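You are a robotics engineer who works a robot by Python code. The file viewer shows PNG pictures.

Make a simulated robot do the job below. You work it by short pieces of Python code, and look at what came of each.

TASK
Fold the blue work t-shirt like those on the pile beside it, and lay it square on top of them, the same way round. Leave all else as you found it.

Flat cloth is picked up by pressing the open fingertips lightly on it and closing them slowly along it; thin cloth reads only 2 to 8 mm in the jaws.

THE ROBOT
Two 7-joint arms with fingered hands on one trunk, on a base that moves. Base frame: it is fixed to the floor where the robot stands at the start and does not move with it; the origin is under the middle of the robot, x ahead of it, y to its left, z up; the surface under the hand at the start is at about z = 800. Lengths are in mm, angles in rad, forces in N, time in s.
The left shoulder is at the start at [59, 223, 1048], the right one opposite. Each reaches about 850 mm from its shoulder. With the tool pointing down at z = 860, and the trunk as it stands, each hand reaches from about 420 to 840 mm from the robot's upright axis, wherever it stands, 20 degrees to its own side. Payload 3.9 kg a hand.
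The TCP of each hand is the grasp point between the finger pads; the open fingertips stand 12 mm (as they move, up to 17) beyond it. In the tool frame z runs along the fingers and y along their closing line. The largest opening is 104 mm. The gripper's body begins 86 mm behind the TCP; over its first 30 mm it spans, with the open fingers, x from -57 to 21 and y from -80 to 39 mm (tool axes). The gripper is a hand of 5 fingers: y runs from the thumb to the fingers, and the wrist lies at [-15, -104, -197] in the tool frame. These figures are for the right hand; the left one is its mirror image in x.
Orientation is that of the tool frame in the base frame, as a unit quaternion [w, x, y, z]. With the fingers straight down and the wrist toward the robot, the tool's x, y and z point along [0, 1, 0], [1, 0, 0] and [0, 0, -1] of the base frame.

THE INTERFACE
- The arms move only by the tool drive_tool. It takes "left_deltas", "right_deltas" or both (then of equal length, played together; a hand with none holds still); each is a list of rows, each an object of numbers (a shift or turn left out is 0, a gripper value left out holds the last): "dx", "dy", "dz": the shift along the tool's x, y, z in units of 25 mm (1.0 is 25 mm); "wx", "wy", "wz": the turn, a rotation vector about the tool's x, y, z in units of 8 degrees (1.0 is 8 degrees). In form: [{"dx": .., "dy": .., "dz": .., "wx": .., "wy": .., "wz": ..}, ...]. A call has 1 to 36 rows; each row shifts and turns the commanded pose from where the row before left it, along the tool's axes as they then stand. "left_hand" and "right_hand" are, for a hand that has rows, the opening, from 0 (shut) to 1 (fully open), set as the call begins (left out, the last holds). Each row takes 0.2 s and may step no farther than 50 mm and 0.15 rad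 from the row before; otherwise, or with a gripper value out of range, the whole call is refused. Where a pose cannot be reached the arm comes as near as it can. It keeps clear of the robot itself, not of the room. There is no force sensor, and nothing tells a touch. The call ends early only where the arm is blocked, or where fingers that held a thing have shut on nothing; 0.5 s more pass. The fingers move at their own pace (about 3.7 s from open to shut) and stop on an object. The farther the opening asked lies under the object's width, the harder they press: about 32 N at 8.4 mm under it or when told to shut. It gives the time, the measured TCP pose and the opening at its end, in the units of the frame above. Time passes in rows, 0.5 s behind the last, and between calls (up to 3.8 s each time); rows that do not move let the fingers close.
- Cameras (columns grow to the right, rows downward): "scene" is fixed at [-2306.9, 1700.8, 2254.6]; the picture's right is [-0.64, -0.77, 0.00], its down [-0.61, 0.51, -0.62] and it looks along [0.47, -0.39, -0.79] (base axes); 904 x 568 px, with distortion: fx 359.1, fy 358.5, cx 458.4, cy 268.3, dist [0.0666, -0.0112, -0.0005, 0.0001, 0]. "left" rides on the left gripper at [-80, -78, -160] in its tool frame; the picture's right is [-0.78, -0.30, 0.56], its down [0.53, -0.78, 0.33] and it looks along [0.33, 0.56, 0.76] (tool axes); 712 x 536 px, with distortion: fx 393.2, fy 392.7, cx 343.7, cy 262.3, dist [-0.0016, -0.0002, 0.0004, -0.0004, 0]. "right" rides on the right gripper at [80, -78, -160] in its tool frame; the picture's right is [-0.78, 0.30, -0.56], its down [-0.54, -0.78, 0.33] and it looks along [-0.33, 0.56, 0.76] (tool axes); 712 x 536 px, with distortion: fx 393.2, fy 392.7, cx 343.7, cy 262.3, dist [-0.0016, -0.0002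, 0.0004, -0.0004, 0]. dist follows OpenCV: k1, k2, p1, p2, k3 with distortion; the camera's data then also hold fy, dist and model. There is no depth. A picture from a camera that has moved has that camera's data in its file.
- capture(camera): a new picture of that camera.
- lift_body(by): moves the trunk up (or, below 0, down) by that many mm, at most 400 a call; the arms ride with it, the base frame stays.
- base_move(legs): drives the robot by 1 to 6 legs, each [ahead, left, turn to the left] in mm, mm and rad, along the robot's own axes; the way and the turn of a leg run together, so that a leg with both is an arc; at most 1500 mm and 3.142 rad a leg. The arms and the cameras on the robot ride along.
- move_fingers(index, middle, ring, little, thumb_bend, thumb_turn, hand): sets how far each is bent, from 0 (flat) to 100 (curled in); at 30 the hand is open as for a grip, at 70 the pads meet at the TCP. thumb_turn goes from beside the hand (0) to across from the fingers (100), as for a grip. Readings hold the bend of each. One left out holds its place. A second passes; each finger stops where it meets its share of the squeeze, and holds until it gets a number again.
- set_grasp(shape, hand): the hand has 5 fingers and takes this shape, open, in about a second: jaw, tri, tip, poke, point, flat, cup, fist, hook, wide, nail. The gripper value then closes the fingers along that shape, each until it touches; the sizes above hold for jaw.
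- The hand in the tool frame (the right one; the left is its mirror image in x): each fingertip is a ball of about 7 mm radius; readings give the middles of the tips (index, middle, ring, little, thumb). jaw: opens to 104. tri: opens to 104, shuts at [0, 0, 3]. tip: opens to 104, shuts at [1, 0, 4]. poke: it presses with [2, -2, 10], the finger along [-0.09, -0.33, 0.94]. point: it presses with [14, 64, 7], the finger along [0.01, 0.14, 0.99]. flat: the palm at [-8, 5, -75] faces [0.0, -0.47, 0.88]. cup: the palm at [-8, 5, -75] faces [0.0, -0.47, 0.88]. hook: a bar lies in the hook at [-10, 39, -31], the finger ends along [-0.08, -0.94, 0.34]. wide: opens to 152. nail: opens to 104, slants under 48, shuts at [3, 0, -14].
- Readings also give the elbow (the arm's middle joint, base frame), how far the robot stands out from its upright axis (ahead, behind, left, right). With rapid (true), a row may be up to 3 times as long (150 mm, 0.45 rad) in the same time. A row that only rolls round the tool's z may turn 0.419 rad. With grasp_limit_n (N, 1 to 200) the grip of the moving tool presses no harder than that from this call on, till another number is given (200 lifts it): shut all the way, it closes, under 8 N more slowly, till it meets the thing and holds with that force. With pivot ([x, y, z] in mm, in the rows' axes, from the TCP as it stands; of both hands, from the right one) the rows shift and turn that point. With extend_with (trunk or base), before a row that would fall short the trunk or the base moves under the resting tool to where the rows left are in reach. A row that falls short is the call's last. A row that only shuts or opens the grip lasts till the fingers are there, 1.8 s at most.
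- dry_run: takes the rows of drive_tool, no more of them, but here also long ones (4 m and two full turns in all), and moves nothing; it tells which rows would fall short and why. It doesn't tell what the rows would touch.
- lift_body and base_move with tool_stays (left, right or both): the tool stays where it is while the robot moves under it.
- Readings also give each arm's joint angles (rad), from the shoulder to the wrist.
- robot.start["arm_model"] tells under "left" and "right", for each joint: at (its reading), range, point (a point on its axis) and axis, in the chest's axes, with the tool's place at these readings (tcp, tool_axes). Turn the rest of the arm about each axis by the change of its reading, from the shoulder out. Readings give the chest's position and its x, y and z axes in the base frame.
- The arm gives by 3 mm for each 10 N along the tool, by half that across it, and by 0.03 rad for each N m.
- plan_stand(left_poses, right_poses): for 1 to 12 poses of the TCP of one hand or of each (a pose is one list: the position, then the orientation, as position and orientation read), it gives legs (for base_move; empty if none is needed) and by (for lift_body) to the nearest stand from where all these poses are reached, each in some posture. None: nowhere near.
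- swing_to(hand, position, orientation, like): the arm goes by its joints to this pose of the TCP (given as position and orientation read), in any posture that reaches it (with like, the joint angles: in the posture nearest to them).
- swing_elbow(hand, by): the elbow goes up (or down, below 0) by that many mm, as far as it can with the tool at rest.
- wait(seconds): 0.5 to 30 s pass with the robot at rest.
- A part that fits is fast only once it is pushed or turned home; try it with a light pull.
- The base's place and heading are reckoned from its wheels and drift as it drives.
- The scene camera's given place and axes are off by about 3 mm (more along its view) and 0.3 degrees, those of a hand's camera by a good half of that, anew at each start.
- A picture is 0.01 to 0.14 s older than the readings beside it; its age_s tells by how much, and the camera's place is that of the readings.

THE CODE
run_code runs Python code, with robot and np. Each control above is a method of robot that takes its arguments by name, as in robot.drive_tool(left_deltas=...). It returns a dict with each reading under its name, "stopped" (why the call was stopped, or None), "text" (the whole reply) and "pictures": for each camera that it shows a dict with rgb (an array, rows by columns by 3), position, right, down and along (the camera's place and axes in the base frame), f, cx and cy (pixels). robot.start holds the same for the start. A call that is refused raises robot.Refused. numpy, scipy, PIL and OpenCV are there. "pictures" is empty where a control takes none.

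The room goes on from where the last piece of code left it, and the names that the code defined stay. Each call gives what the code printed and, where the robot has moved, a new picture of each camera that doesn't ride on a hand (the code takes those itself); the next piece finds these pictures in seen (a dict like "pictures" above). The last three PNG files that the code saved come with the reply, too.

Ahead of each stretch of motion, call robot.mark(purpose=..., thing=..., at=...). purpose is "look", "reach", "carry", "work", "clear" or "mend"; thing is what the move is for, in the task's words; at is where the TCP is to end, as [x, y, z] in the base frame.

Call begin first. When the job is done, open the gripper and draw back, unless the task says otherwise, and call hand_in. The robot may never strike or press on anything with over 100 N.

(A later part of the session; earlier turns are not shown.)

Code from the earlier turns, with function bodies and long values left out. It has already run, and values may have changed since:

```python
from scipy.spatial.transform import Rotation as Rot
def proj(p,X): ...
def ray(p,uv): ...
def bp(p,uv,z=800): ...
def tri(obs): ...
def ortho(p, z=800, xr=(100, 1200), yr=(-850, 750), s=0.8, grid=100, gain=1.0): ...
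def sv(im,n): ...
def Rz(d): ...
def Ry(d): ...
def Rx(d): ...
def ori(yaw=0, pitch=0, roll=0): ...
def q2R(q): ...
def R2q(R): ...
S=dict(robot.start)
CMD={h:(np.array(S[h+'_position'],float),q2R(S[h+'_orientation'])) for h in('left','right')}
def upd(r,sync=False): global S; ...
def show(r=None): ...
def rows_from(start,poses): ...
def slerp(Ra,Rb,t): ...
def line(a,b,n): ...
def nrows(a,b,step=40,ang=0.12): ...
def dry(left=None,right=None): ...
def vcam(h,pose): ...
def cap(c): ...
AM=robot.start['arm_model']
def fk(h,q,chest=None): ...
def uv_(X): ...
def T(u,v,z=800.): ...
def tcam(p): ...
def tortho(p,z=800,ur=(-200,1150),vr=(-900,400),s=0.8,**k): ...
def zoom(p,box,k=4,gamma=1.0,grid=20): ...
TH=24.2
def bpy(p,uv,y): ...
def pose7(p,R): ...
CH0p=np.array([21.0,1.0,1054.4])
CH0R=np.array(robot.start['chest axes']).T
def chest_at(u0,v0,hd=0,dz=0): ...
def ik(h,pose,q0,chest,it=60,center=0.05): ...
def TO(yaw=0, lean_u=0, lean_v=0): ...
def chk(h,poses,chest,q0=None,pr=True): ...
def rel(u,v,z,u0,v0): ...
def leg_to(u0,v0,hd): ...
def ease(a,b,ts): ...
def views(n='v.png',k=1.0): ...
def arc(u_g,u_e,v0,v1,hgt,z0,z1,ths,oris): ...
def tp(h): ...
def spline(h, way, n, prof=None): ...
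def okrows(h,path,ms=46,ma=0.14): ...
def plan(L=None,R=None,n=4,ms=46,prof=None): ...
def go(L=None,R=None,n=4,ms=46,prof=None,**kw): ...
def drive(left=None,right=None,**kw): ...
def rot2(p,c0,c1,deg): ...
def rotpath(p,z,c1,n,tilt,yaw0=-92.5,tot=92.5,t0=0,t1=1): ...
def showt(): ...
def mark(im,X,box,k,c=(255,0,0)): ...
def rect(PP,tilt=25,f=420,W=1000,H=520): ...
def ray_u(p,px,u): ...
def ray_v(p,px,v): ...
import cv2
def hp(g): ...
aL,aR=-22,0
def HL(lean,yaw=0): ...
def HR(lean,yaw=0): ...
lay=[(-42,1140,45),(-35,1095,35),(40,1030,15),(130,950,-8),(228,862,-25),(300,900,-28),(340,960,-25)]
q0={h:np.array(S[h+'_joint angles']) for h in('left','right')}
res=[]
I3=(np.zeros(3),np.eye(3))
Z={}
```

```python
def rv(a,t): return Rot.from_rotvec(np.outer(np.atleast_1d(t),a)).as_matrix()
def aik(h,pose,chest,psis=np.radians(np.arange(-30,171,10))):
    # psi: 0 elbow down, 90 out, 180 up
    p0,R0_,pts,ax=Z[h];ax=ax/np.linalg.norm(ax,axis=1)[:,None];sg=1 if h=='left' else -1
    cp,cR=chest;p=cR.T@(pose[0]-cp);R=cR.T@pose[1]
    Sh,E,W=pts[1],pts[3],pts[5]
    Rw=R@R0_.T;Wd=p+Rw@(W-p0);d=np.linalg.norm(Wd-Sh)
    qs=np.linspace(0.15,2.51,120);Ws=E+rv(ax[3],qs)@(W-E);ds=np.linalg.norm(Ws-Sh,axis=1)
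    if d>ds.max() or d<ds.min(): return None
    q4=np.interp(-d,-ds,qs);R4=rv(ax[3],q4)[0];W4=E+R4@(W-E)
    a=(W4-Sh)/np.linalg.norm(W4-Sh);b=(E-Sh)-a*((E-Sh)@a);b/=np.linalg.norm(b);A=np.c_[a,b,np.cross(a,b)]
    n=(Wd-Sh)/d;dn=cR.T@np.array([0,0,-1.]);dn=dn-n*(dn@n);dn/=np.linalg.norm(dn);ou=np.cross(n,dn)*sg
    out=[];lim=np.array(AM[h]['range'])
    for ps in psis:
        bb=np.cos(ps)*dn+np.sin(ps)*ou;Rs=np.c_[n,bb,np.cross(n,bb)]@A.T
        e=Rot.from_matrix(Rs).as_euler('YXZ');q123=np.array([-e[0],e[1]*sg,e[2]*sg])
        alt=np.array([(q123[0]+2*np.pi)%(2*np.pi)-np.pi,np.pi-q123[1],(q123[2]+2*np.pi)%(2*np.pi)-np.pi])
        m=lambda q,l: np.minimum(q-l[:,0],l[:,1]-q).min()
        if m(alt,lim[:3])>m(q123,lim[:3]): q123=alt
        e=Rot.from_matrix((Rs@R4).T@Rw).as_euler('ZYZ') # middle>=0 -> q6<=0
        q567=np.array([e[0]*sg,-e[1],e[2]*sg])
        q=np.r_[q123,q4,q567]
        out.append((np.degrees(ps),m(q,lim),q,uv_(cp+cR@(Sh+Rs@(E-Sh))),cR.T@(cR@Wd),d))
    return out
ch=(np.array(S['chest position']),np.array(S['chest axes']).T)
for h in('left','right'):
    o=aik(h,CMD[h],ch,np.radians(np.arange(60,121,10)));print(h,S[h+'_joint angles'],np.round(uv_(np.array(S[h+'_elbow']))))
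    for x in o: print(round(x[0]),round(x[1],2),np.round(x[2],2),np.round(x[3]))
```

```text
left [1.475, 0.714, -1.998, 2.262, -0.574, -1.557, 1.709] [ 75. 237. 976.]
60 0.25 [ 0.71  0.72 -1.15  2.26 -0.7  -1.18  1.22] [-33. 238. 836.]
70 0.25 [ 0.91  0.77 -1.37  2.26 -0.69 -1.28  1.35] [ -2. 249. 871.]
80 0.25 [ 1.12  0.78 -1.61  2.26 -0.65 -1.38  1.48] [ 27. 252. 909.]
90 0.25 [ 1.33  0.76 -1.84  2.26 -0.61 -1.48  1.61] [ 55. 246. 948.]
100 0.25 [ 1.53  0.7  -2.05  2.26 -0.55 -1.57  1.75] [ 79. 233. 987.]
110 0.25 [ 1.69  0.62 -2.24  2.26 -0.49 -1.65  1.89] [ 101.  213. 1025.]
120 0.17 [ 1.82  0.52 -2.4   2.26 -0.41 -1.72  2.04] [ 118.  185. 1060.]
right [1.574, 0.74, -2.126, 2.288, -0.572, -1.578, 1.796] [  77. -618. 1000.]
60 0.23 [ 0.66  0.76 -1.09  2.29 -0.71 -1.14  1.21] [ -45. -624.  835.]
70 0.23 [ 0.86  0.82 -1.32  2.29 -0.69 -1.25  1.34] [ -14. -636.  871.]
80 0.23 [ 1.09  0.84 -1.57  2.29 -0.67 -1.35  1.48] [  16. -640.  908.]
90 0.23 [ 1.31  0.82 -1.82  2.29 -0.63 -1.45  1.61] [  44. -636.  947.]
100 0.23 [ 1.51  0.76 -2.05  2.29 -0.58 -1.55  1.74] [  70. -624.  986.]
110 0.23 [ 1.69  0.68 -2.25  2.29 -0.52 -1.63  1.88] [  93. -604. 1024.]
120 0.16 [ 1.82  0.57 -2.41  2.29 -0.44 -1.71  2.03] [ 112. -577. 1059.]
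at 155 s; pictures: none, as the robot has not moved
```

```python
def evalst(st,path,aL,aR,vc=-635,pr=False,psis=(70,90,110)):
    ch=chest_at(*st);Rb=Rz(TH+st[2]);o0=T(st[0],st[1],0);out=[]
    for (u,z,le) in path:
        row=[]
        for h,vv,a in(('left',vc+100,aL),('right',vc-100,aR)):
            pose=(T(u,vv,z),TO(0,le)@Ry(a));o=aik(h,pose,ch,np.radians(psis))
            if o is None: row=None;break
            w=Rb.T@(pose[0]+pose[1]@np.array([15 if h=='left' else -15,-104,-197])-o0)
            row.append((o[1][1],min(x[3][1] for x in o),o[0][5],w))
            if pr: print(h,u,z,le,'m',[round(x[1],2) for x in o],np.round(o[1][2],2),'elb',np.round(o[1][3]),'d',round(o[0][5]),'wrist(rob)',np.round(w))
        if row is None: out.append(None);continue
        out.append((min(row[0][0],row[1][0]),row[1][1],max(row[0][2],row[1][2]),row[0][3][0]))
    return out
path=[(-42,1135,25),(-35,1090,20),(40,1030,8),(130,950,-8),(228,862,-25),(320,915,-25)]
for (aL_,aR_) in [(-22,0),(-35,-15)]:
  print('a',aL_,aR_)
  for hd in(-10,-20,-30,-40):
    for v0 in(-150,-250,-350):
      line_=[]
      for u0 in(-600,-500,-400,-300,-200,-100,0):
        o=evalst((u0,v0,hd,100),path,aL_,aR_)
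        line_.append(''.join('.' if x is None else ('#' if (x[0]>0.15 and x[1]>-725 and x[2]<615 and x[3]>280) else ('w' if x[1]<=-725 else ('j' if x[0]<=0.15 else ('f' if x[2]>=615 else 'c')))) for x in o))
      print(hd,v0,' '.join(line_))
```

```text
a -22 0
-10 -150 jj.... jjj... jjjj.. jjjj.. jjjjj. jjjjjj jjjjjj
-10 -250 www... www#.. wwww.. wwwww. jjwwww jjjwww jjjjww
-10 -350 www... wwww.. wwwwf. ..wwww ...www j...ww jj..ww
-20 -150 ##.... j##... jj##.. jjj#.. jjjj#. jjjj## jjjjj#
-20 -250 ww#... www... wwww.. wwww#. jjwww# jjjwww jjjjww
-20 -350 www... wwww.. wwww.. ..www. ...www ...www jj..ww
-30 -150 ##.... ###... jj#... jjj#.. jjj##. jjjj## jjjj##
-30 -250 ww.... www... www#.. wwww.. jjwww. jjjwww jjjwww
-30 -350 www... www... wwww.. wwwww. ..wwww ...www jj..ww
-40 -150 f..... j#.... jj#... jjj#.. jjj#.. jjj##. jjjj##
-40 -250 ##.... ww#... wwwf.. wwww.. wwww#. jjwww# jjjwww
-40 -350 ww.... www... wwww.. wwww.. w.www. ....ww jj.www
a -35 -15
-10 -150 jjj... jjj... jjjj.. jjjjj. jjjjjj jjjjjj jjjjjj
-10 -250 www... www#.. wwww.. wwwwwf jjwwww jj.www jjj.ww
-10 -350 www... wwww.. ..ww#. ...www ...www ....ww jj..ww
-20 -150 ##f... ###... jj##.. jj##f. jjj##f jjjj## jjjjj#
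-20 -250 ww#... wwwf.. wwww.. wwww#. jjwww# jj.www jjj.ww
-20 -350 www... wwww.. wwww.. ..www. ...www ....ww j...ww
-30 -150 ##.... ###... j###.. jj##.. jjj##. jjjc## jjjj##
-30 -250 wwf... www... www#.. wwwwf. jjwww# jjjwww jjjwww
-30 -350 www... wwwf.. w.ww.. ...ww. ...www ....ww ....ww
-40 -150 ##.... ###... jj#... jjj#.. jjj#f. jjjj## jjjjj#
-40 -250 ##.... ww#... www#.. wwww.. wwww#. jjwww# jjjwww
-40 -350 wwj... www... ...w.. ...w.. ....wf ....ww ......
at 155 s; pictures: none, as the robot has not moved
```

```python
def score(st,path,aL_,aR_):
    o=evalst(st,path,aL_,aR_)
    if any(x is None for x in o): return -9
    return min(min((x[0]-0.1)/0.2,(x[1]+735)/40,(622-x[2])/25,(x[3]-260)/60) for x in o)
pathA=[(-42,1135,15),(-35,1090,12),(40,1030,4),(110,968,-6)]
pathB=[(110,968,-6),(228,862,-25),(310,905,-25)]
import itertools
for (aL_,aR_) in [(-22,0),(-35,-15)]:
  for nm,pa,us in(('A',pathA,(-520,-470,-420,-370,-320)),('B',pathB,(-300,-250,-200,-150,-100))):
    rs=[(round(score((u0,v0,hd,dz),pa,aL_,aR_),2),u0,v0,hd,dz) for u0 in us for v0 in(-150,-185,-220) for hd in(-15,-22,-30,-38) for dz in(0,100,200)]
    rs.sort(reverse=True);print(aL_,aR_,nm,rs[:6])
```

```text
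-22 0 A [(np.float64(0.08), -420, -150, -22, 200), (np.float64(-0.01), -420, -150, -22, 100), (np.float64(-0.05), -420, -185, -30, 200), (np.float64(-0.07), -420, -185, -22, 0), (np.float64(-0.09), -470, -185, -15, 0), (np.float64(-0.12), -470, -185, -22, 100)]
-22 0 B [(np.float64(0.15), -150, -185, -30, 100), (np.float64(0.01), -150, -185, -22, 100), (np.float64(0.0), -100, -185, -38, 200), (np.float64(-0.02), -150, -185, -22, 200), (np.float64(-0.02), -150, -185, -30, 0), (np.float64(-0.04), -150, -185, -22, 0)]
-35 -15 A [(np.float64(0.63), -420, -150, -22, 200), (np.float64(0.58), -420, -150, -30, 200), (np.float64(0.57), -420, -150, -22, 100), (np.float64(0.51), -420, -150, -30, 100), (np.float64(0.41), -420, -150, -22, 0), (np.float64(0.26), -420, -150, -30, 0)]
-35 -15 B [(np.float64(0.32), -150, -150, -30, 100), (np.float64(0.32), -150, -150, -30, 0), (np.float64(0.24), -150, -150, -30, 200), (np.float64(0.22), -200, -150, -22, 100), (np.float64(0.17), -150, -185, -38, 100), (np.float64(0.05), -200, -150, -22, 0)]
at 155 s; pictures: none, as the robot has not moved
```

```python
BOX=[((-100,281),(-812,-481),(770,800)),((-42,312),(-775,-497),(800,835)),((281,1050),(-812,250),(770,800)),((-2000,2000),(-900,-805),(0,2500))]
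def dbox(X):
    X=np.atleast_2d(X);d=1e9
    for b in BOX:
        lo=np.array([x[0] for x in b]);hi=np.array([x[1] for x in b]);d=min(d,np.linalg.norm(np.maximum(0,np.maximum(lo-X,X-hi)),axis=1).min())
    return d
def armclear(h,pose,ch,psis):
    o=aik(h,pose,ch,np.radians(psis))
    if o is None: return None
    W=uv_(pose[0]+pose[1]@np.array([15 if h=='left' else -15,-104,-197]));Sh=uv_(ch[0]+ch[1]@Z[h][2][1]);t=np.linspace(0,1,12)[:,None]
    return [(x[1],min(dbox(x[3]+(W-x[3])*t),dbox(x[3]+(Sh-x[3])*t))-55,x[5],x[2],x[3]) for x in o]
gp=[(205,792,78),(302,770,82),(272,808,80),(300,900,65),(400,1050,40)]
def gscore(st,aL_,aR_,pr=False):
    ch=chest_at(*st);s=9
    for (u,z,le) in gp:
        for h,vv,a in(('left',-90,aL_),('right',-298,aR_)):
            o=armclear(h,(T(u,vv,z),TO(0,le)@Ry(a)),ch,(70,90,110))
            if o is None: return -9
            if pr: print(h,u,z,le,'m',[round(x[0],2) for x in o],'clr',[round(x[1]) for x in o],'d',round(o[0][2]),np.round(o[1][3],2),np.round(o[1][4]))
            s=min(s,(o[1][0]-0.1)/0.2,(min(x[1] for x in o[1:])-15)/40,(622-o[0][2])/25)
    return s
rs=[]
for u0 in(-440,-400,-360,-320):
  for v0 in(-110,-150):
    for hd in(0,-12,-24):
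      for dz in(-60,0,60):
        rs.append((round(gscore((u0,v0,hd,dz),-35,-15),2),round(score((u0,v0,hd,dz+60),pathA,-35,-15),2),u0,v0,hd,dz))
rs.sort(reverse=True)
for x in rs[:14]: print(x)
rs.sort(key=lambda x:-min(x[:2]));print()
for x in rs[:6]: print(x)
```

```text
(np.float64(0.16), np.float64(-0.67), -320, -110, -24, 60)
(np.float64(0.04), np.float64(-0.33), -360, -110, -24, 0)
(np.float64(0.01), np.float64(-1.63), -320, -110, -12, 60)
(np.float64(-0.16), np.float64(0.11), -360, -150, -24, 0)
(np.float64(-0.17), np.float64(-0.47), -320, -150, -24, 60)
(np.float64(-0.3), np.float64(-0.72), -320, -110, -24, 0)
(np.float64(-0.34), np.float64(-1.36), -360, -110, -12, 0)
(np.float64(-0.36), np.float64(-1.18), -320, -150, -12, 60)
(np.float64(-0.37), np.float64(-0.47), -320, -150, -24, 0)
(np.float64(-0.39), np.float64(-0.81), -360, -150, -12, 0)
(np.float64(-0.54), np.float64(-1.09), -400, -110, -12, 0)
(np.float64(-0.59), np.float64(-2.54), -320, -110, 0, 60)
(np.float64(-0.6), np.float64(-1.68), -320, -110, -12, 0)
(np.float64(-0.61), np.float64(-1.3), -360, -110, -12, 60)

(np.float64(-0.16), np.float64(0.11), -360, -150, -24, 0)
(np.float64(0.04), np.float64(-0.33), -360, -110, -24, 0)
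(np.float64(-0.17), np.float64(-0.47), -320, -150, -24, 60)
(np.float64(-0.37), np.float64(-0.47), -320, -150, -24, 0)
(np.float64(0.16), np.float64(-0.67), -320, -110, -24, 60)
(np.float64(-0.67), np.float64(-0.44), -360, -110, -24, -60)
at 155 s; pictures: none, as the robot has not moved
```

```python
st=(-360,-135,-24,0)
print(gscore(st,-35,-15,True))
evalst((-360,-135,-24,100),pathA,-35,-15,pr=True)
print()
print(gscore((-231,-190,0,0),-35,-15,True))
# gearbox behind
sc=cap('scene');sv(zoom(sc,(420,110,600,290),6,0.7,20),'fl.png')
```

```text
left 205 792 78 m [np.float64(0.3), np.float64(0.39), np.float64(0.41)] clr [197, 197, 197] d 411 [ 0.31  1.03 -0.95  1.85 -1.73 -1.14  2.61] [-70. 279. 870.]
right 205 792 78 m [np.float64(0.54), np.float64(0.44), np.float64(0.27)] clr [10, 11, 47] d 513 [ 1.23  0.09 -1.97  1.37 -0.98 -1.57  2.05] [-144. -486.  880.]
left 302 770 82 m [np.float64(0.02), np.float64(0.13), np.float64(0.15)] clr [111, 111, 111] d 504 [ 0.61  0.91 -1.11  1.42 -1.81 -1.14  2.87] [-24. 230. 857.]
right 302 770 82 m [np.float64(0.19), np.float64(0.17), np.float64(0.12)] clr [64, 67, 81] d 615 [ 1.14 -0.23 -1.92  0.58 -1.07 -1.33  2.43] [-126. -380.  863.]
left 272 808 80 m [np.float64(0.19), np.float64(0.28), np.float64(0.28)] clr [127, 127, 127] d 450 [ 0.53  1.02 -1.03  1.68 -1.71 -1.08  2.73] [-37. 261. 878.]
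right 272 808 80 m [np.float64(0.39), np.float64(0.36), np.float64(0.28)] clr [16, 33, 59] d 563 [ 1.24 -0.04 -1.9   1.07 -0.98 -1.42  2.18] [-125. -449.  886.]
left 300 900 65 m [np.float64(0.53), np.float64(0.53), np.float64(0.34)] clr [123, 123, 123] d 378 [ 0.73  1.24 -0.99  1.99 -1.1  -0.81  2.48] [-24. 292. 949.]
right 300 900 65 m [np.float64(0.46), np.float64(0.45), np.float64(0.38)] clr [43, 73, 116] d 513 [ 1.49  0.05 -1.75  1.37 -0.54 -1.24  1.8 ] [-106. -488.  963.]
left 400 1050 40 m [np.float64(0.79), np.float64(0.79), np.float64(0.51)] clr [237, 251, 251] d 441 [ 1.97  1.21 -1.7   1.72  0.49 -0.48  1.64] [  26.  265. 1076.]
right 400 1050 40 m [np.float64(0.12), np.float64(0.15), np.float64(0.14)] clr [198, 223, 252] d 607 [ 1.88 -0.25 -1.49  0.69  0.47 -0.81  0.97] [ -73. -396. 1092.]
-0.09522784693763633
left -42 1135 15 m [np.float64(0.03), np.float64(0.1), np.float64(0.13)] [ 1.92 -0.3  -1.36  1.6   0.65 -1.84  2.22] elb [  13. -183. 1206.] d 468 wrist(rob) [ 274. -179. 1256.]
right -42 1135 15 m [np.float64(0.7), np.float64(0.7), np.float64(0.5)] [-0.12  1.81  0.58  1.82  1.63 -0.86 -0.03] elb [-487. -668. 1229.] d 420 wrist(rob) [ 382. -447. 1296.]
left -35 1090 12 m [np.float64(0.08), np.float64(0.14), np.float64(0.15)] [ 1.85 -0.27 -1.44  1.63  0.65 -1.78  2.3 ] elb [  23. -177. 1186.] d 462 wrist(rob) [ 287. -173. 1218.]
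right -35 1090 12 m [np.float64(0.68), np.float64(0.68), np.float64(0.55)] [-0.4   1.77  0.79  1.83  1.53 -0.87  0.  ] elb [-475. -676. 1208.] d 416 wrist(rob) [ 396. -440. 1258.]
left 40 1030 4 m [np.float64(0.26), np.float64(0.3), np.float64(0.28)] [ 1.78 -0.11 -1.53  1.56  0.7  -1.51  2.29] elb [  57. -137. 1163.] d 477 wrist(rob) [ 373. -135. 1175.]
right 40 1030 4 m [np.float64(0.8), np.float64(0.86), np.float64(0.46)] [ 2.    1.15 -1.71  1.6   1.4  -0.96  0.03] elb [-379. -688. 1185.] d 468 wrist(rob) [ 487. -400. 1216.]
left 110 968 -6 m [np.float64(0.36), np.float64(0.39), np.float64(0.36)] [ 1.72 -0.01 -1.59  1.37  0.83 -1.22  2.18] elb [  73. -111. 1139.] d 513 wrist(rob) [ 461.  -95. 1131.]
right 110 968 -6 m [np.float64(0.76), np.float64(0.95), np.float64(0.49)] [ 1.8   0.83 -1.59  1.21  1.38 -1.05 -0.09] elb [-275. -667. 1161.] d 541 wrist(rob) [ 583. -357. 1172.]

left 205 792 78 m [np.float64(0.3), np.float64(0.42), np.float64(0.46)] clr [197, 197, 196] d 386 [ 0.72  0.93 -1.55  1.95 -1.82 -1.14  2.58] [-61. 283. 868.]
right 205 792 78 m [np.float64(-0.01), np.float64(-0.29), np.float64(-0.53)] clr [-55, -29, 37] d 389 [ 1.19  0.36 -2.2   1.94 -1.09 -2.3   1.72] [  87. -512.  873.]
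left 302 770 82 m [np.float64(0.07), np.float64(0.19), np.float64(0.23)] clr [111, 111, 110] d 474 [ 0.87  0.75 -1.56  1.57 -1.85 -1.16  2.81] [ -9. 242. 855.]
right 302 770 82 m [np.float64(0.25), np.float64(0.01), np.float64(-0.19)] clr [-55, -45, 10] d 469 [ 1.11  0.37 -1.98  1.59 -1.07 -1.99  1.93] [  75. -515.  858.]
left 272 808 80 m [np.float64(0.22), np.float64(0.33), np.float64(0.35)] clr [127, 127, 127] d 420 [ 0.88  0.87 -1.56  1.82 -1.76 -1.1   2.67] [-24. 270. 876.]
right 272 808 80 m [np.float64(0.19), np.float64(-0.07), np.float64(-0.29)] clr [-55, -30, 28] d 417 [ 1.19  0.42 -2.03  1.83 -1.06 -2.08  1.78] [  84. -529.  879.]
left 300 900 65 m [np.float64(0.38), np.float64(0.38), np.float64(0.38)] clr [123, 123, 123] d 340 [ 1.18  1.01 -1.56  2.13 -1.12 -0.84  2.42] [-10. 299. 947.]
right 300 900 65 m [np.float64(0.25), np.float64(0.03), np.float64(-0.11)] clr [-14, 50, 109] d 335 [ 1.45  0.51 -1.86  2.15 -0.62 -1.97  1.59] [ 109. -555.  956.]
left 400 1050 40 m [np.float64(0.61), np.float64(0.61), np.float64(0.46)] clr [230, 251, 251] d 398 [ 1.87  0.91 -1.57  1.91  0.45 -0.55  1.7 ] [  43.  279. 1077.]
right 400 1050 40 m [np.float64(0.31), np.float64(0.38), np.float64(0.52)] clr [123, 178, 202] d 406 [ 1.89  0.5  -1.48  1.87  0.38 -1.62  1.26] [ 121. -553. 1094.]
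-1.967665022446276
at 155 s; pictures: fl.png
```

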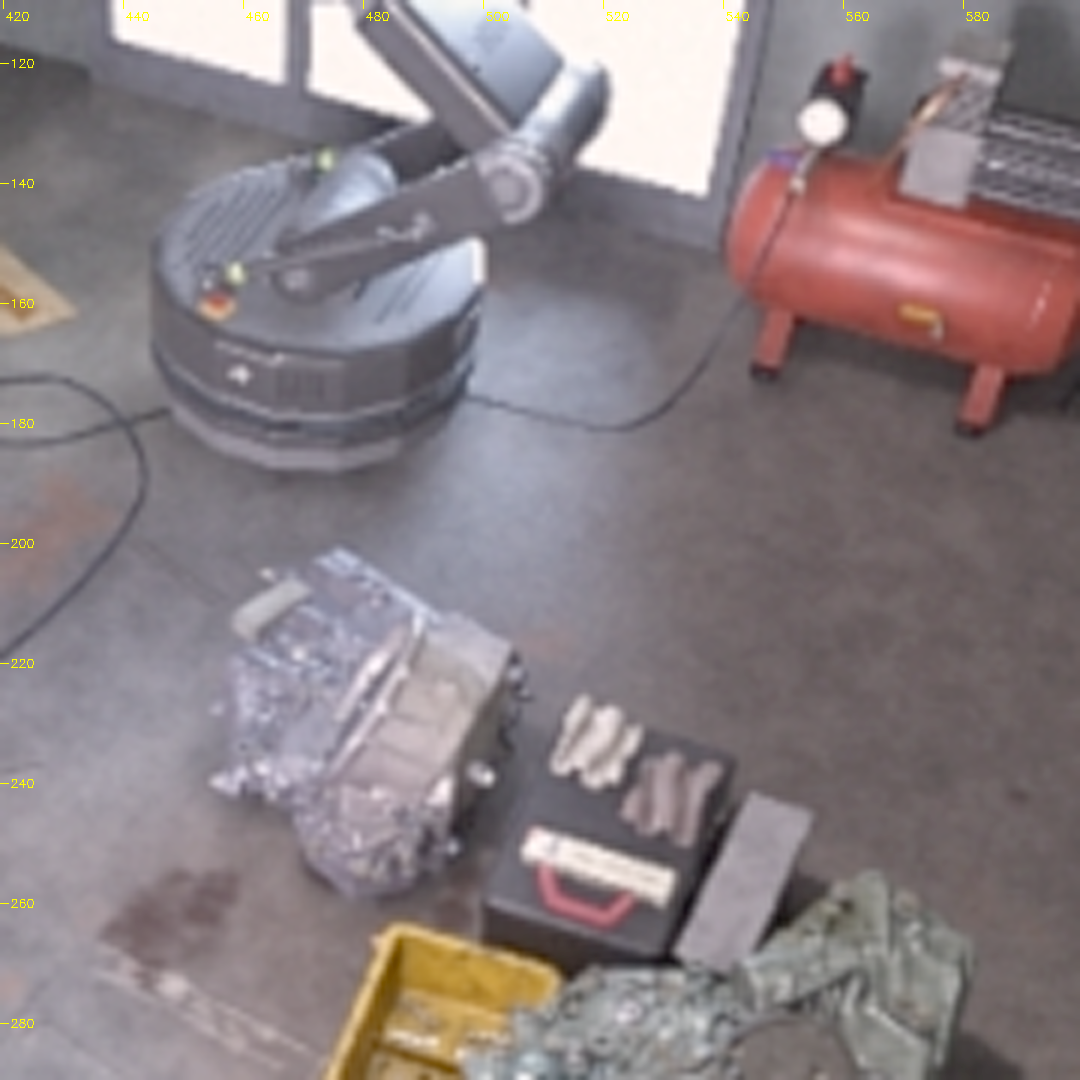

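```python
gp=[(200,800,72),(298,772,78),(274,808,76),(300,900,60),(360,1040,40)]
rs=[]
for u0 in(-420,-390,-360,-330):
  for v0 in(-80,-110,-140):
    for hd in(-8,-14,-20):
      for dz in(0,):
        for aL_,aR_ in((-30,-15),(-30,-8)):
          rs.append((round(float(gscore((u0,v0,hd,dz),aL_,aR_)),2),u0,v0,hd,aL_,aR_))
rs.sort(reverse=True)
for x in rs[:12]: print(x)
x=rs[0];gscore((x[1],x[2],x[3],0),x[4],x[5],True)
for px in[(476,201),(464,205),(504,218)]: print([np.round(uv_(bp(sc,np.array(px)+[-1,2.8],z))) for z in(0,100,200)])
```

```text
(0.5, -390, -80, -20, -30, -15)
(0.42, -420, -80, -14, -30, -15)
(0.33, -420, -80, -14, -30, -8)
(0.31, -390, -110, -20, -30, -15)
(0.28, -390, -80, -20, -30, -8)
(0.26, -390, -80, -14, -30, -15)
(0.22, -360, -80, -20, -30, -15)
(0.22, -420, -110, -14, -30, -15)
(0.17, -390, -140, -20, -30, -15)
(0.13, -420, -110, -14, -30, -8)
(0.11, -390, -110, -14, -30, -15)
(0.09, -390, -80, -8, -30, -15)
left 200 800 72 m [np.float64(0.66), np.float64(0.64), np.float64(0.49)] clr [214, 214, 213] d 412 [ 0.9   0.9  -1.53  1.85 -1.31 -1.25  2.36] [-37. 289. 886.]
right 200 800 72 m [np.float64(0.74), np.float64(0.59), np.float64(0.39)] clr [37, 35, 67] d 490 [ 1.26  0.31 -1.85  1.49 -0.93 -1.42  2.01] [-177. -481.  895.]
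left 298 772 78 m [np.float64(0.31), np.float64(0.32), np.float64(0.27)] clr [122, 122, 122] d 517 [ 0.94  0.73 -1.46  1.35 -1.49 -1.16  2.68] [-19. 239. 866.]
right 298 772 78 m [np.float64(0.38), np.float64(0.37), np.float64(0.33)] clr [73, 75, 91] d 603 [ 1.19 -0.03 -1.81  0.73 -1.08 -1.23  2.4 ] [-143. -377.  872.]
left 274 808 76 m [np.float64(0.5), np.float64(0.47), np.float64(0.39)] clr [137, 137, 137] d 470 [ 0.97  0.84 -1.47  1.59 -1.37 -1.14  2.53] [-20. 266. 886.]
right 274 808 76 m [np.float64(0.55), np.float64(0.54), np.float64(0.44)] clr [43, 51, 80] d 558 [ 1.27  0.13 -1.8   1.1  -0.98 -1.28  2.19] [-148. -431.  893.]
left 300 900 60 m [np.float64(0.64), np.float64(0.64), np.float64(0.47)] clr [142, 142, 142] d 407 [ 1.28  0.99 -1.49  1.87 -0.74 -0.92  2.25] [ -2. 295. 962.]
right 300 900 60 m [np.float64(0.62), np.float64(0.62), np.float64(0.56)] clr [68, 96, 135] d 513 [ 1.52  0.22 -1.69  1.37 -0.45 -1.09  1.75] [-133. -467.  973.]
left 360 1040 40 m [np.float64(0.81), np.float64(0.81), np.float64(0.41)] clr [252, 261, 261] d 445 [ 1.88  0.96 -1.6   1.7   0.39 -0.71  1.69] [  20.  281. 1075.]
right 360 1040 40 m [np.float64(0.41), np.float64(0.45), np.float64(0.43)] clr [177, 216, 261] d 573 [ 1.86  0.05 -1.52  0.99  0.44 -0.87  1.03] [-103. -416. 1087.]
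[array([-443.,  168.,    0.]), array([-486.,  272.,  100.]), array([-529.,  375.,  200.])]
[array([-367.,  265.,    0.]), array([-413.,  364.,  100.]), array([-459.,  463.,  200.])]
[array([-758.,  262.,    0.]), array([-787.,  361.,  100.]), array([-815.,  461.,  200.])]
at 155 s; pictures: none, as the robot has not moved
```

```python
aL,aR=-30,-15
r=go([(252,-84,840,TO(-16,57)),(215,-85,838,HL(62))],[(250,-305,840,TO(8,57)),(215,-302,842,TO(-2,60))],n=5,left_hand=1,right_hand=1)
P=views('v79.png')
```

```text
stopped: None t 157.3
left [215.8 -83.7 837. ] err [ 0.8  1.3 -1. ] rot [-0.1  0.  -0.2] gap 102.2 bend [30.0, 30.0, 30.0, 30.0, 33.0, 97.0] q [ 1.38  0.95 -2.16  2.28 -1.18 -1.31  2.37]
    tips [[243.0, -90.6, 889.7], [252.2, -75.7, 884.8], [256.9, -60.8, 883.9], [247.7, -37.4, 884.8], [190.0, -85.1, 784.5]]
right [ 215.  -301.7  841.1] err [ 0.   0.3 -0.9] rot [-0.  -0.   0.2] gap 100.9 bend [31.0, 30.0, 30.0, 34.0, 32.0, 97.0] q [ 1.18  0.7  -1.92  2.37 -0.9  -1.85  1.71]
    tips [[245.7, -297.2, 888.6], [247.9, -314.9, 889.7], [243.7, -331.5, 892.2], [227.5, -346.4, 895.2], [186.4, -299.4, 788.2]]
base [-231. -190.] 0.3 [-175.0, 216.0]
elbows [ 13. 293. 969.] [  49. -606.  906.]
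at 157 s; pictures: scene, v79.png
```

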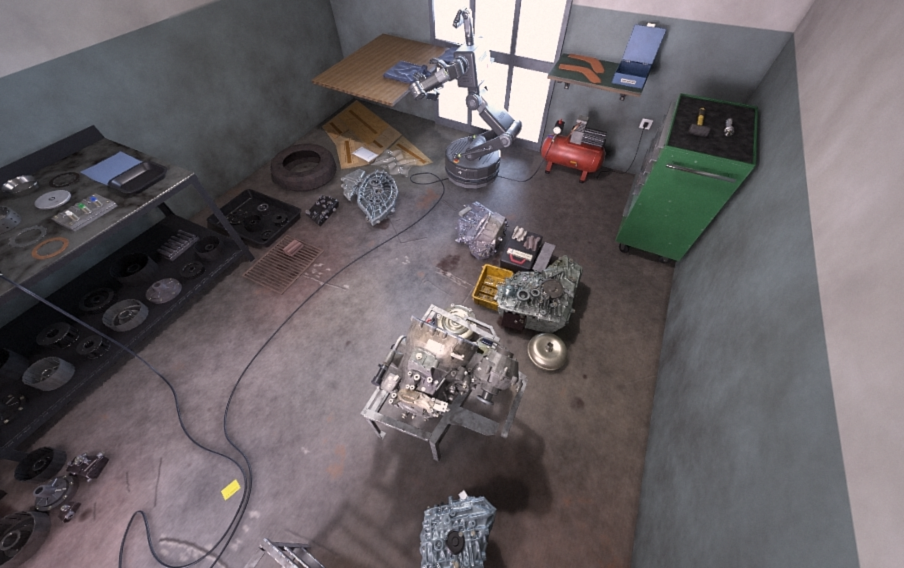

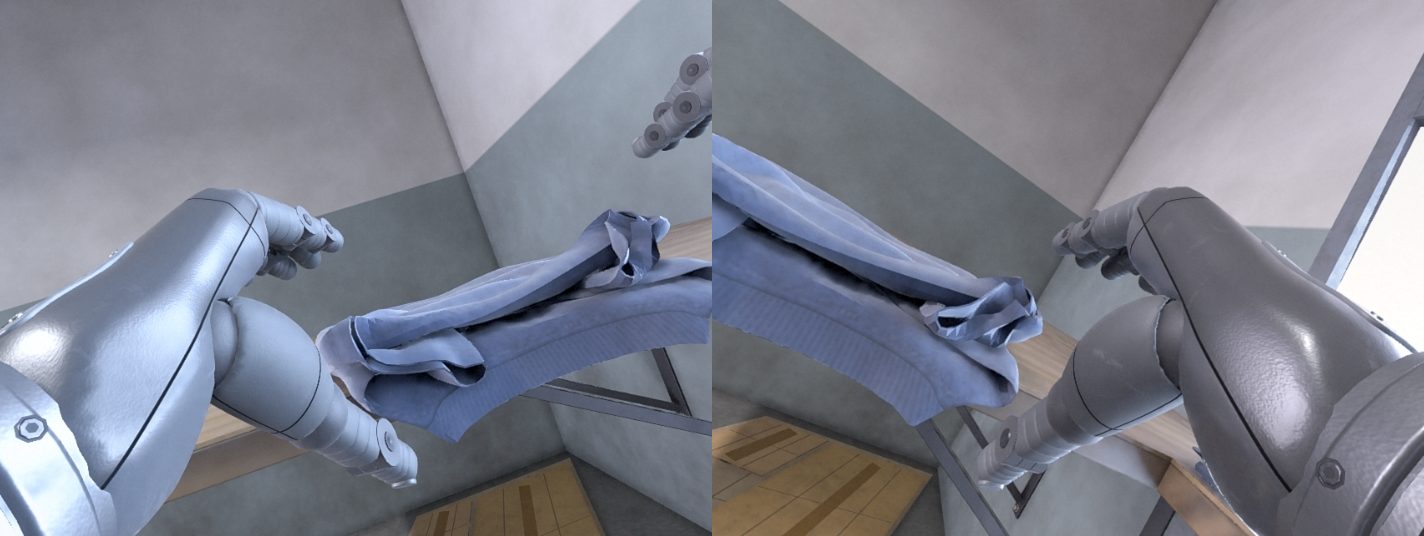

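```python
robot.mark(purpose='reach',thing='collar end of the folded blue t-shirt',at=T(274,-298,808).tolist())
r=robot.swing_elbow(hand='right',by=70);upd(r,False);showt()
sc=cap('scene');sv(zoom(sc,(370,10,510,110),9,0.8,20),'s80.png')
P=views('v80.png')
(o1,o2),xyz=rect(P,tilt=10,W=1100)
sv(np.vstack([zoom(o1,(350,140,1100,420),2,0.7,50),zoom(o2,(150,140,900,420),2,0.7,50)]),'r80.png')
```

```text
stopped: None t 158.2
left [216.2 -84.3 837. ] err [ 1.2  0.7 -1. ] rot [-0.   0.1 -0.1] gap 102.2 bend [30.0, 30.0, 30.0, 30.0, 33.0, 97.0] q [ 1.38  0.95 -2.16  2.28 -1.18 -1.32  2.36]
    tips [[243.5, -91.2, 889.7], [252.6, -76.3, 884.8], [257.3, -61.4, 883.9], [248.1, -38.0, 884.8], [190.3, -85.7, 784.5]]
right [ 215.3 -301.8  840.9] err [ 0.3  0.2 -1.1] rot [-0.1 -0.2  0.2] gap 100.9 bend [31.0, 30.0, 30.0, 34.0, 32.0, 97.0] q [ 1.37  0.63 -2.13  2.37 -0.81 -1.98  1.84]
    tips [[245.9, -297.3, 888.5], [248.0, -314.9, 889.6], [243.8, -331.5, 892.1], [227.6, -346.4, 895.1], [186.8, -299.6, 787.9]]
base [-231. -190.] 0.3 [-175.0, 216.0]
elbows [ 14. 292. 969.] [  82. -588.  943.]
at 158 s; pictures: scene, s80.png, v80.png, r80.png
```

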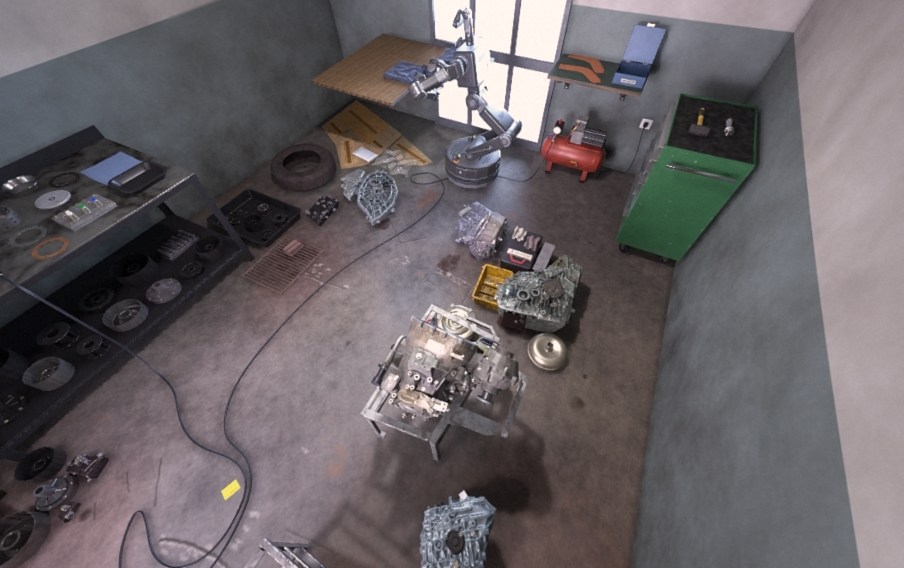

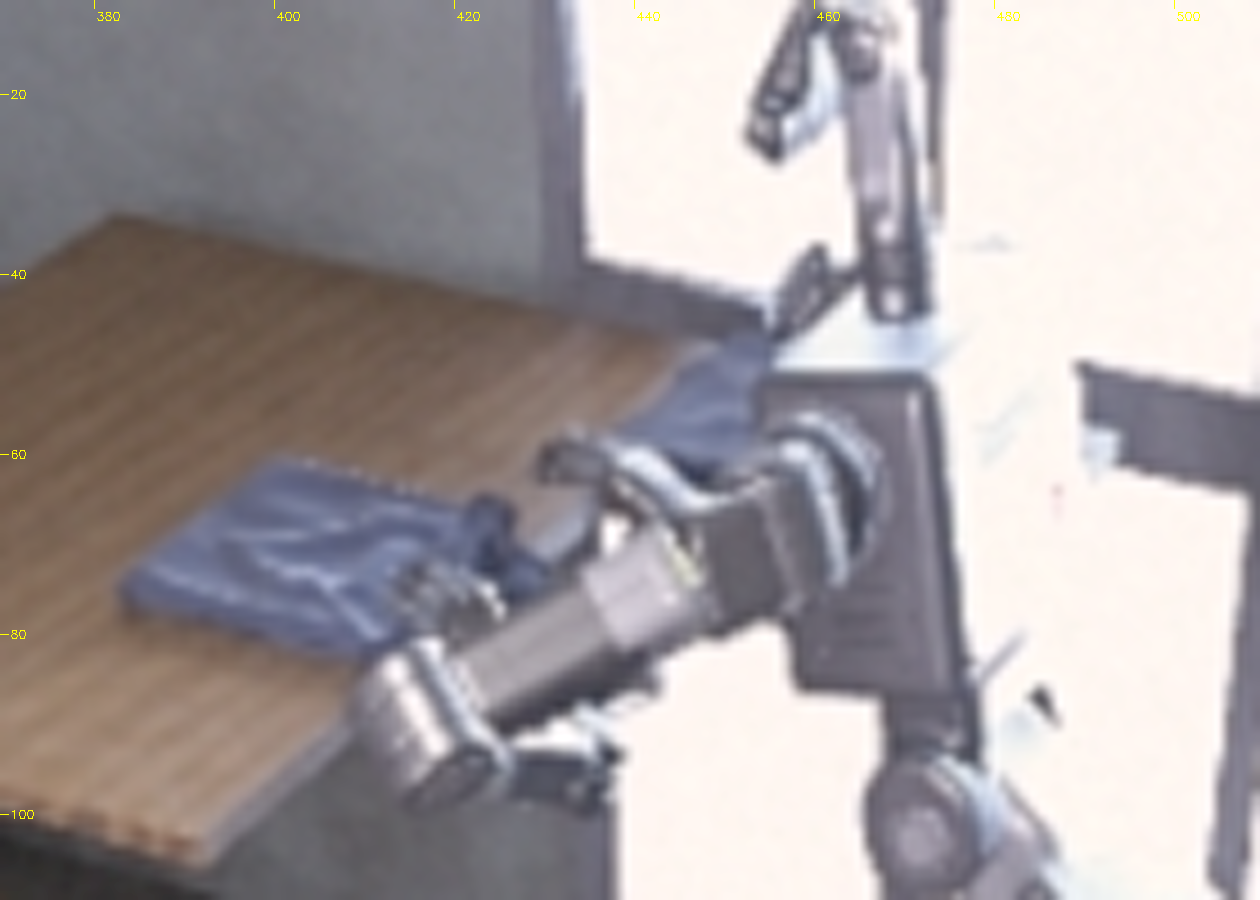

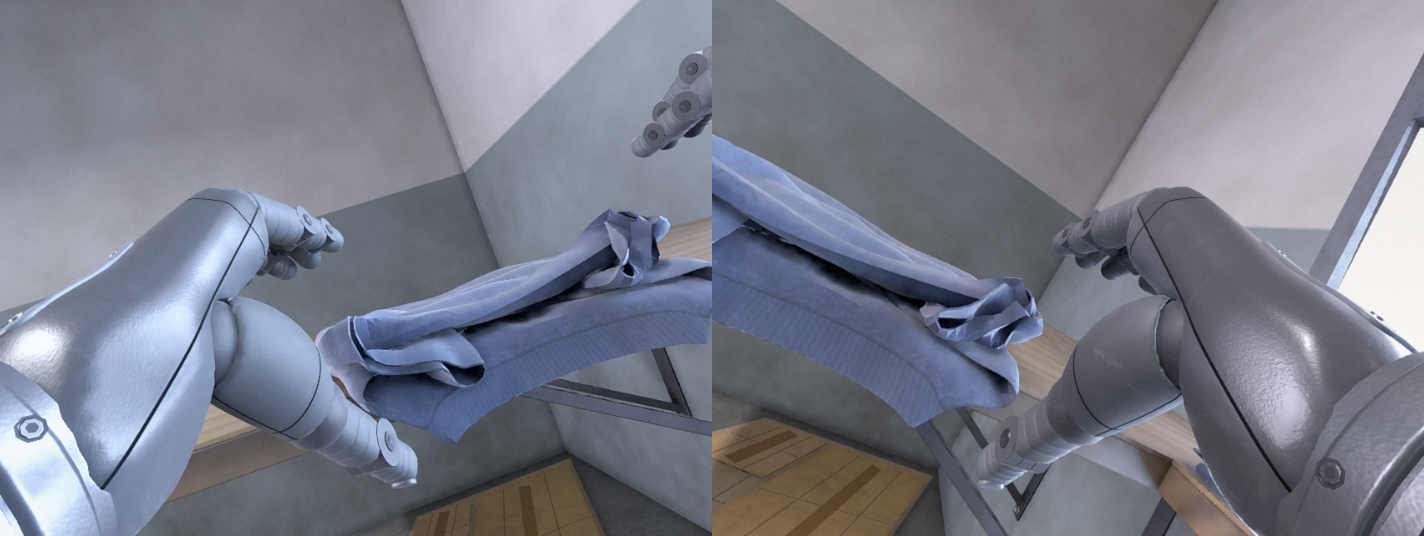

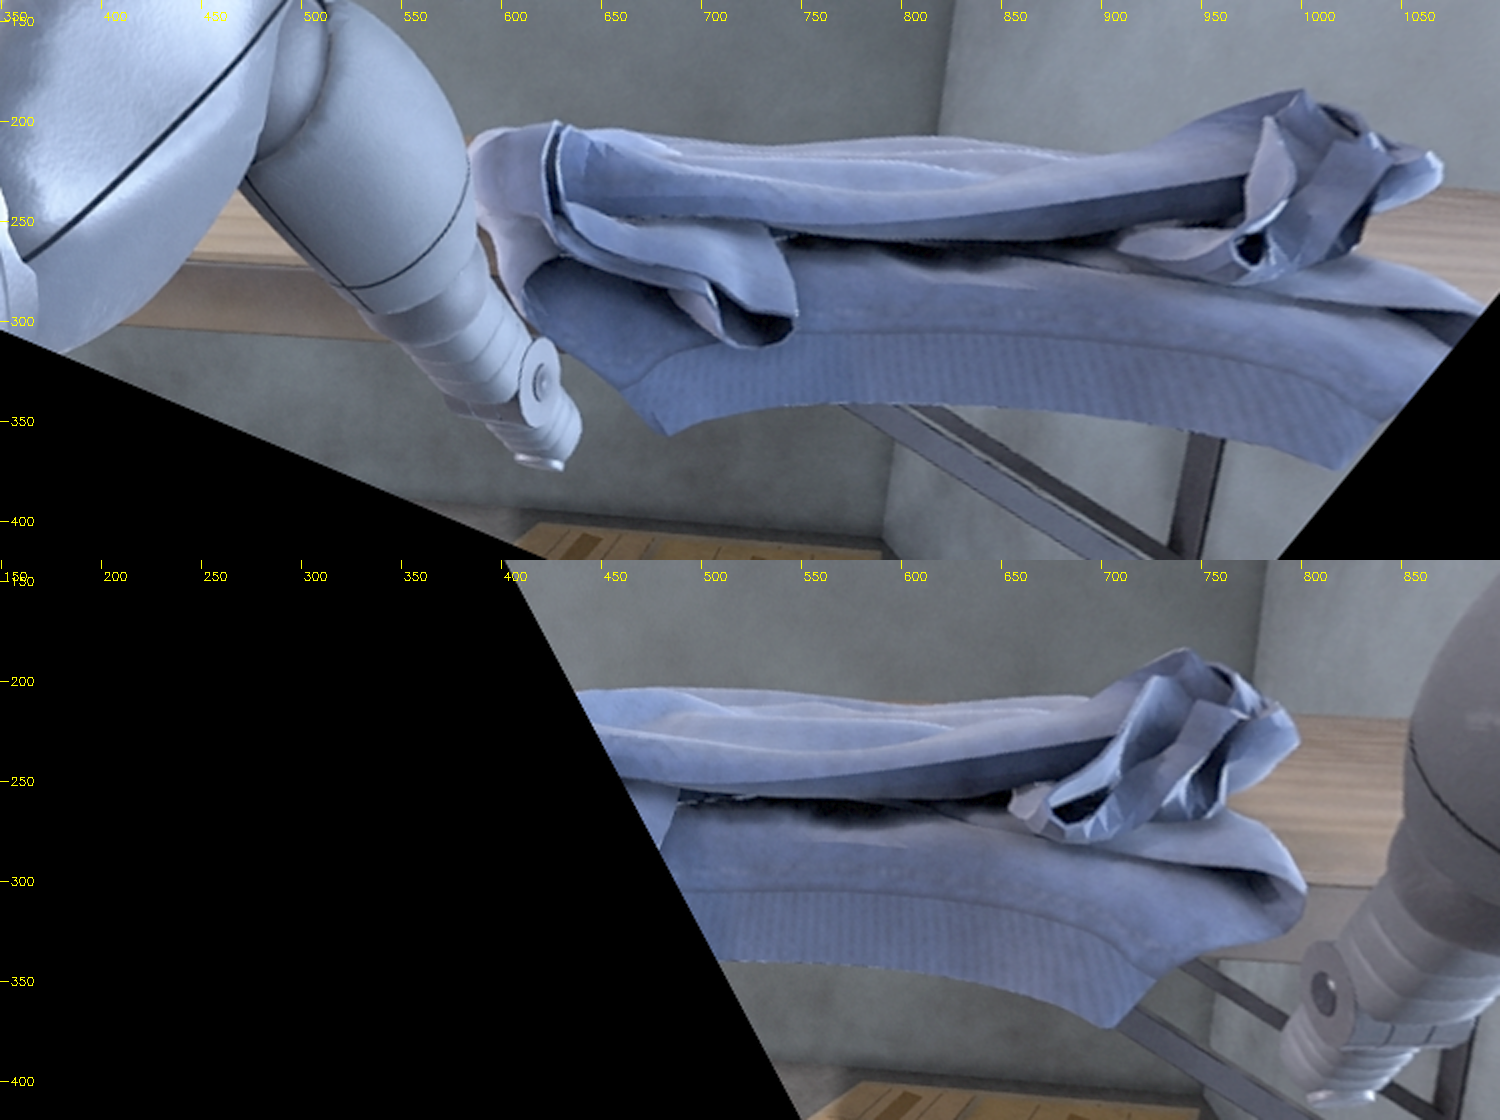

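```python
a=zoom(o1,(880,170,1090,320),4,0.7,20);b=zoom(o2,(630,170,820,320),4,0.7,20)
sv(np.hstack([a,b]),'z80.png')
for nm,xl,xr,y in [('knot top',1001,743,184),('knot right',1071,799,226),('flap tip',906,655,263),('flap front',975,692,280),('panel tip',984,726,198),('collar tip R',1018,703,373),('collar seam R',1043,724,351),('left flap/roll',731,485,252),('band top',1022,749,208)]:
    print(nm,np.round(xyz(xl,xr,y)))
g1=cv2.cvtColor(o1,cv2.COLOR_RGB2GRAY);g2=cv2.cvtColor(o2,cv2.COLOR_RGB2GRAY);h1,h2=hp(g1),hp(g2)
for (x,y) in [(820,222),(790,236),(860,230),(830,250),(900,235),(940,228),(830,272),(850,283),(900,305),(960,315),(900,330),(900,345),(960,353),(1020,295)]:
    t=h1[y-6:y+7,x-25:x+26];res=cv2.matchTemplate(h2[y-8:y+9,:],t,cv2.TM_CCOEFF_NORMED)
    res[:,:max(0,x-25-350)]=-1;res[:,x-25-150:]=-1
    j=np.unravel_index(res.argmax(),res.shape);print((x,y),round(float(res.max()),2),j[0]-2,np.round(xyz(x,j[1]+25,y)))
```

```text
knot top [ 293. -299.  859.]
knot right [ 279. -326.  837.]
flap tip [ 286. -253.  812.]
flap front [ 258. -268.  809.]
panel tip [ 290. -290.  851.]
collar tip R [ 229. -270.  772.]
collar seam R [ 230. -279.  783.]
left flap/roll [ 280. -153.  815.]
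band top [ 277. -299.  846.]
(820, 222) 0.65 -1 [ 351. -234.  830.]
(790, 236) 0.86 0 [ 309. -197.  823.]
(860, 230) 0.58 2 [ 286. -225.  831.]
(830, 250) 0.97 -1 [ 279. -207.  819.]
(900, 235) 0.98 -1 [ 283. -245.  829.]
(940, 228) 0.98 2 [ 268. -254.  835.]
(830, 272) 0.96 -1 [ 282. -210.  806.]
(850, 283) 0.96 -1 [ 270. -215.  802.]
(900, 305) 0.79 -1 [ 257. -234.  794.]
(960, 315) 0.75 -1 [ 246. -254.  793.]
(900, 330) 0.29 -1 [ 253. -233.  782.]
(900, 345) 0.66 0 [ 289. -260.  761.]
(960, 353) 0.63 -1 [ 240. -253.  776.]
(1020, 295) 0.93 0 [ 263. -295.  801.]
at 158 s; pictures: z80.png
```

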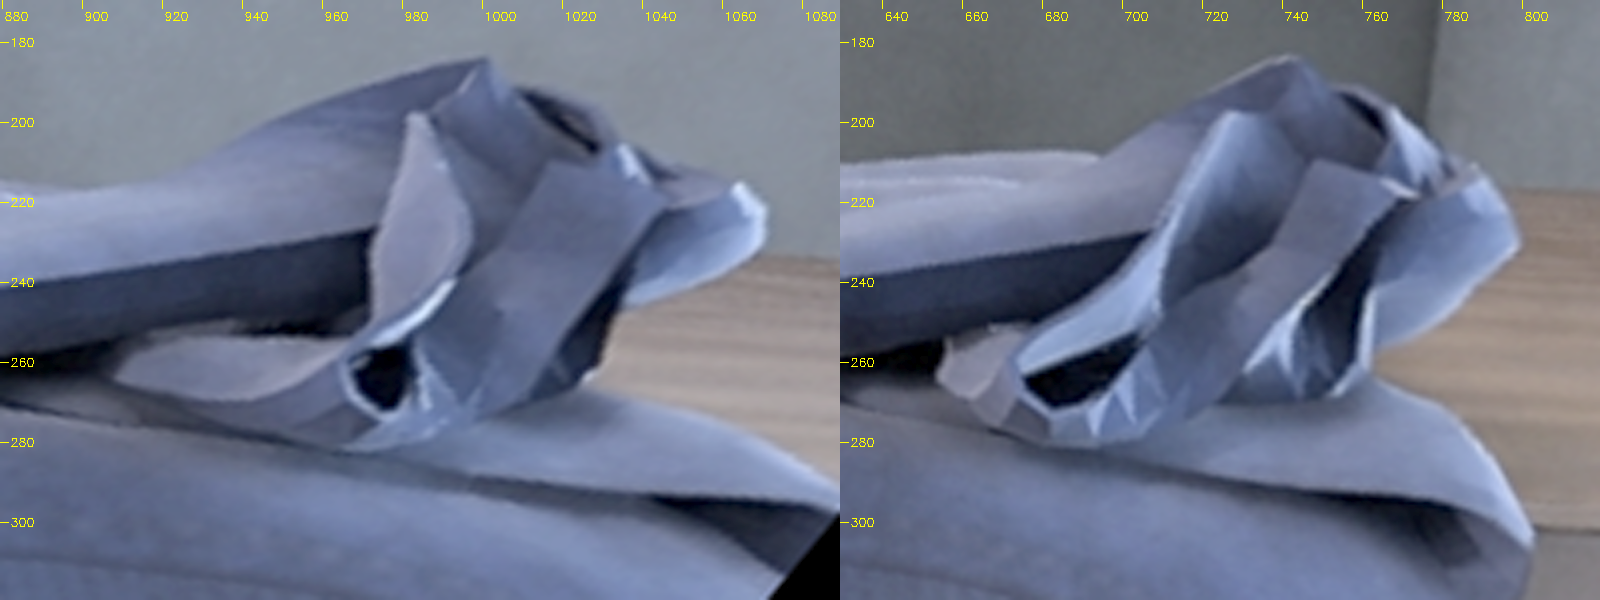

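```python
r=robot.base_move(legs=[leg_to(-390,-95,-20)],tool_stays='both');upd(r,True);showt()
P=views('v81.png')
sc=cap('scene');sv(zoom(sc,(370,10,510,110),9,0.8,20),'s81.png')
```

```text
stopped: None t 162.6
left [213.2 -86.2 836.6] err [0. 0. 0.] rot [0. 0. 0.] gap 102.2 bend [30.0, 30.0, 30.0, 30.0, 33.0, 97.0] q [ 1.44  0.99 -2.04  2.02 -0.93 -1.33  2.44]
    tips [[240.3, -93.0, 889.4], [249.4, -78.1, 884.5], [254.2, -63.2, 883.6], [245.0, -39.9, 884.5], [187.4, -87.6, 784.1]]
right [ 212.6 -303.3  840.7] err [0. 0. 0.] rot [0. 0. 0.] gap 100.9 bend [31.0, 30.0, 30.0, 34.0, 32.0, 97.0] q [ 1.56  0.4  -2.    1.68 -0.62 -1.17  2.18]
    tips [[243.1, -299.0, 888.3], [245.2, -316.7, 889.4], [241.0, -333.3, 891.8], [224.7, -348.1, 894.8], [184.1, -300.9, 787.7]]
base [-392.  -93.] -20.2 [-175.0, 216.0]
elbows [  0. 281. 986.] [-170. -533.  989.]
at 163 s; pictures: scene, v81.png, s81.png
```

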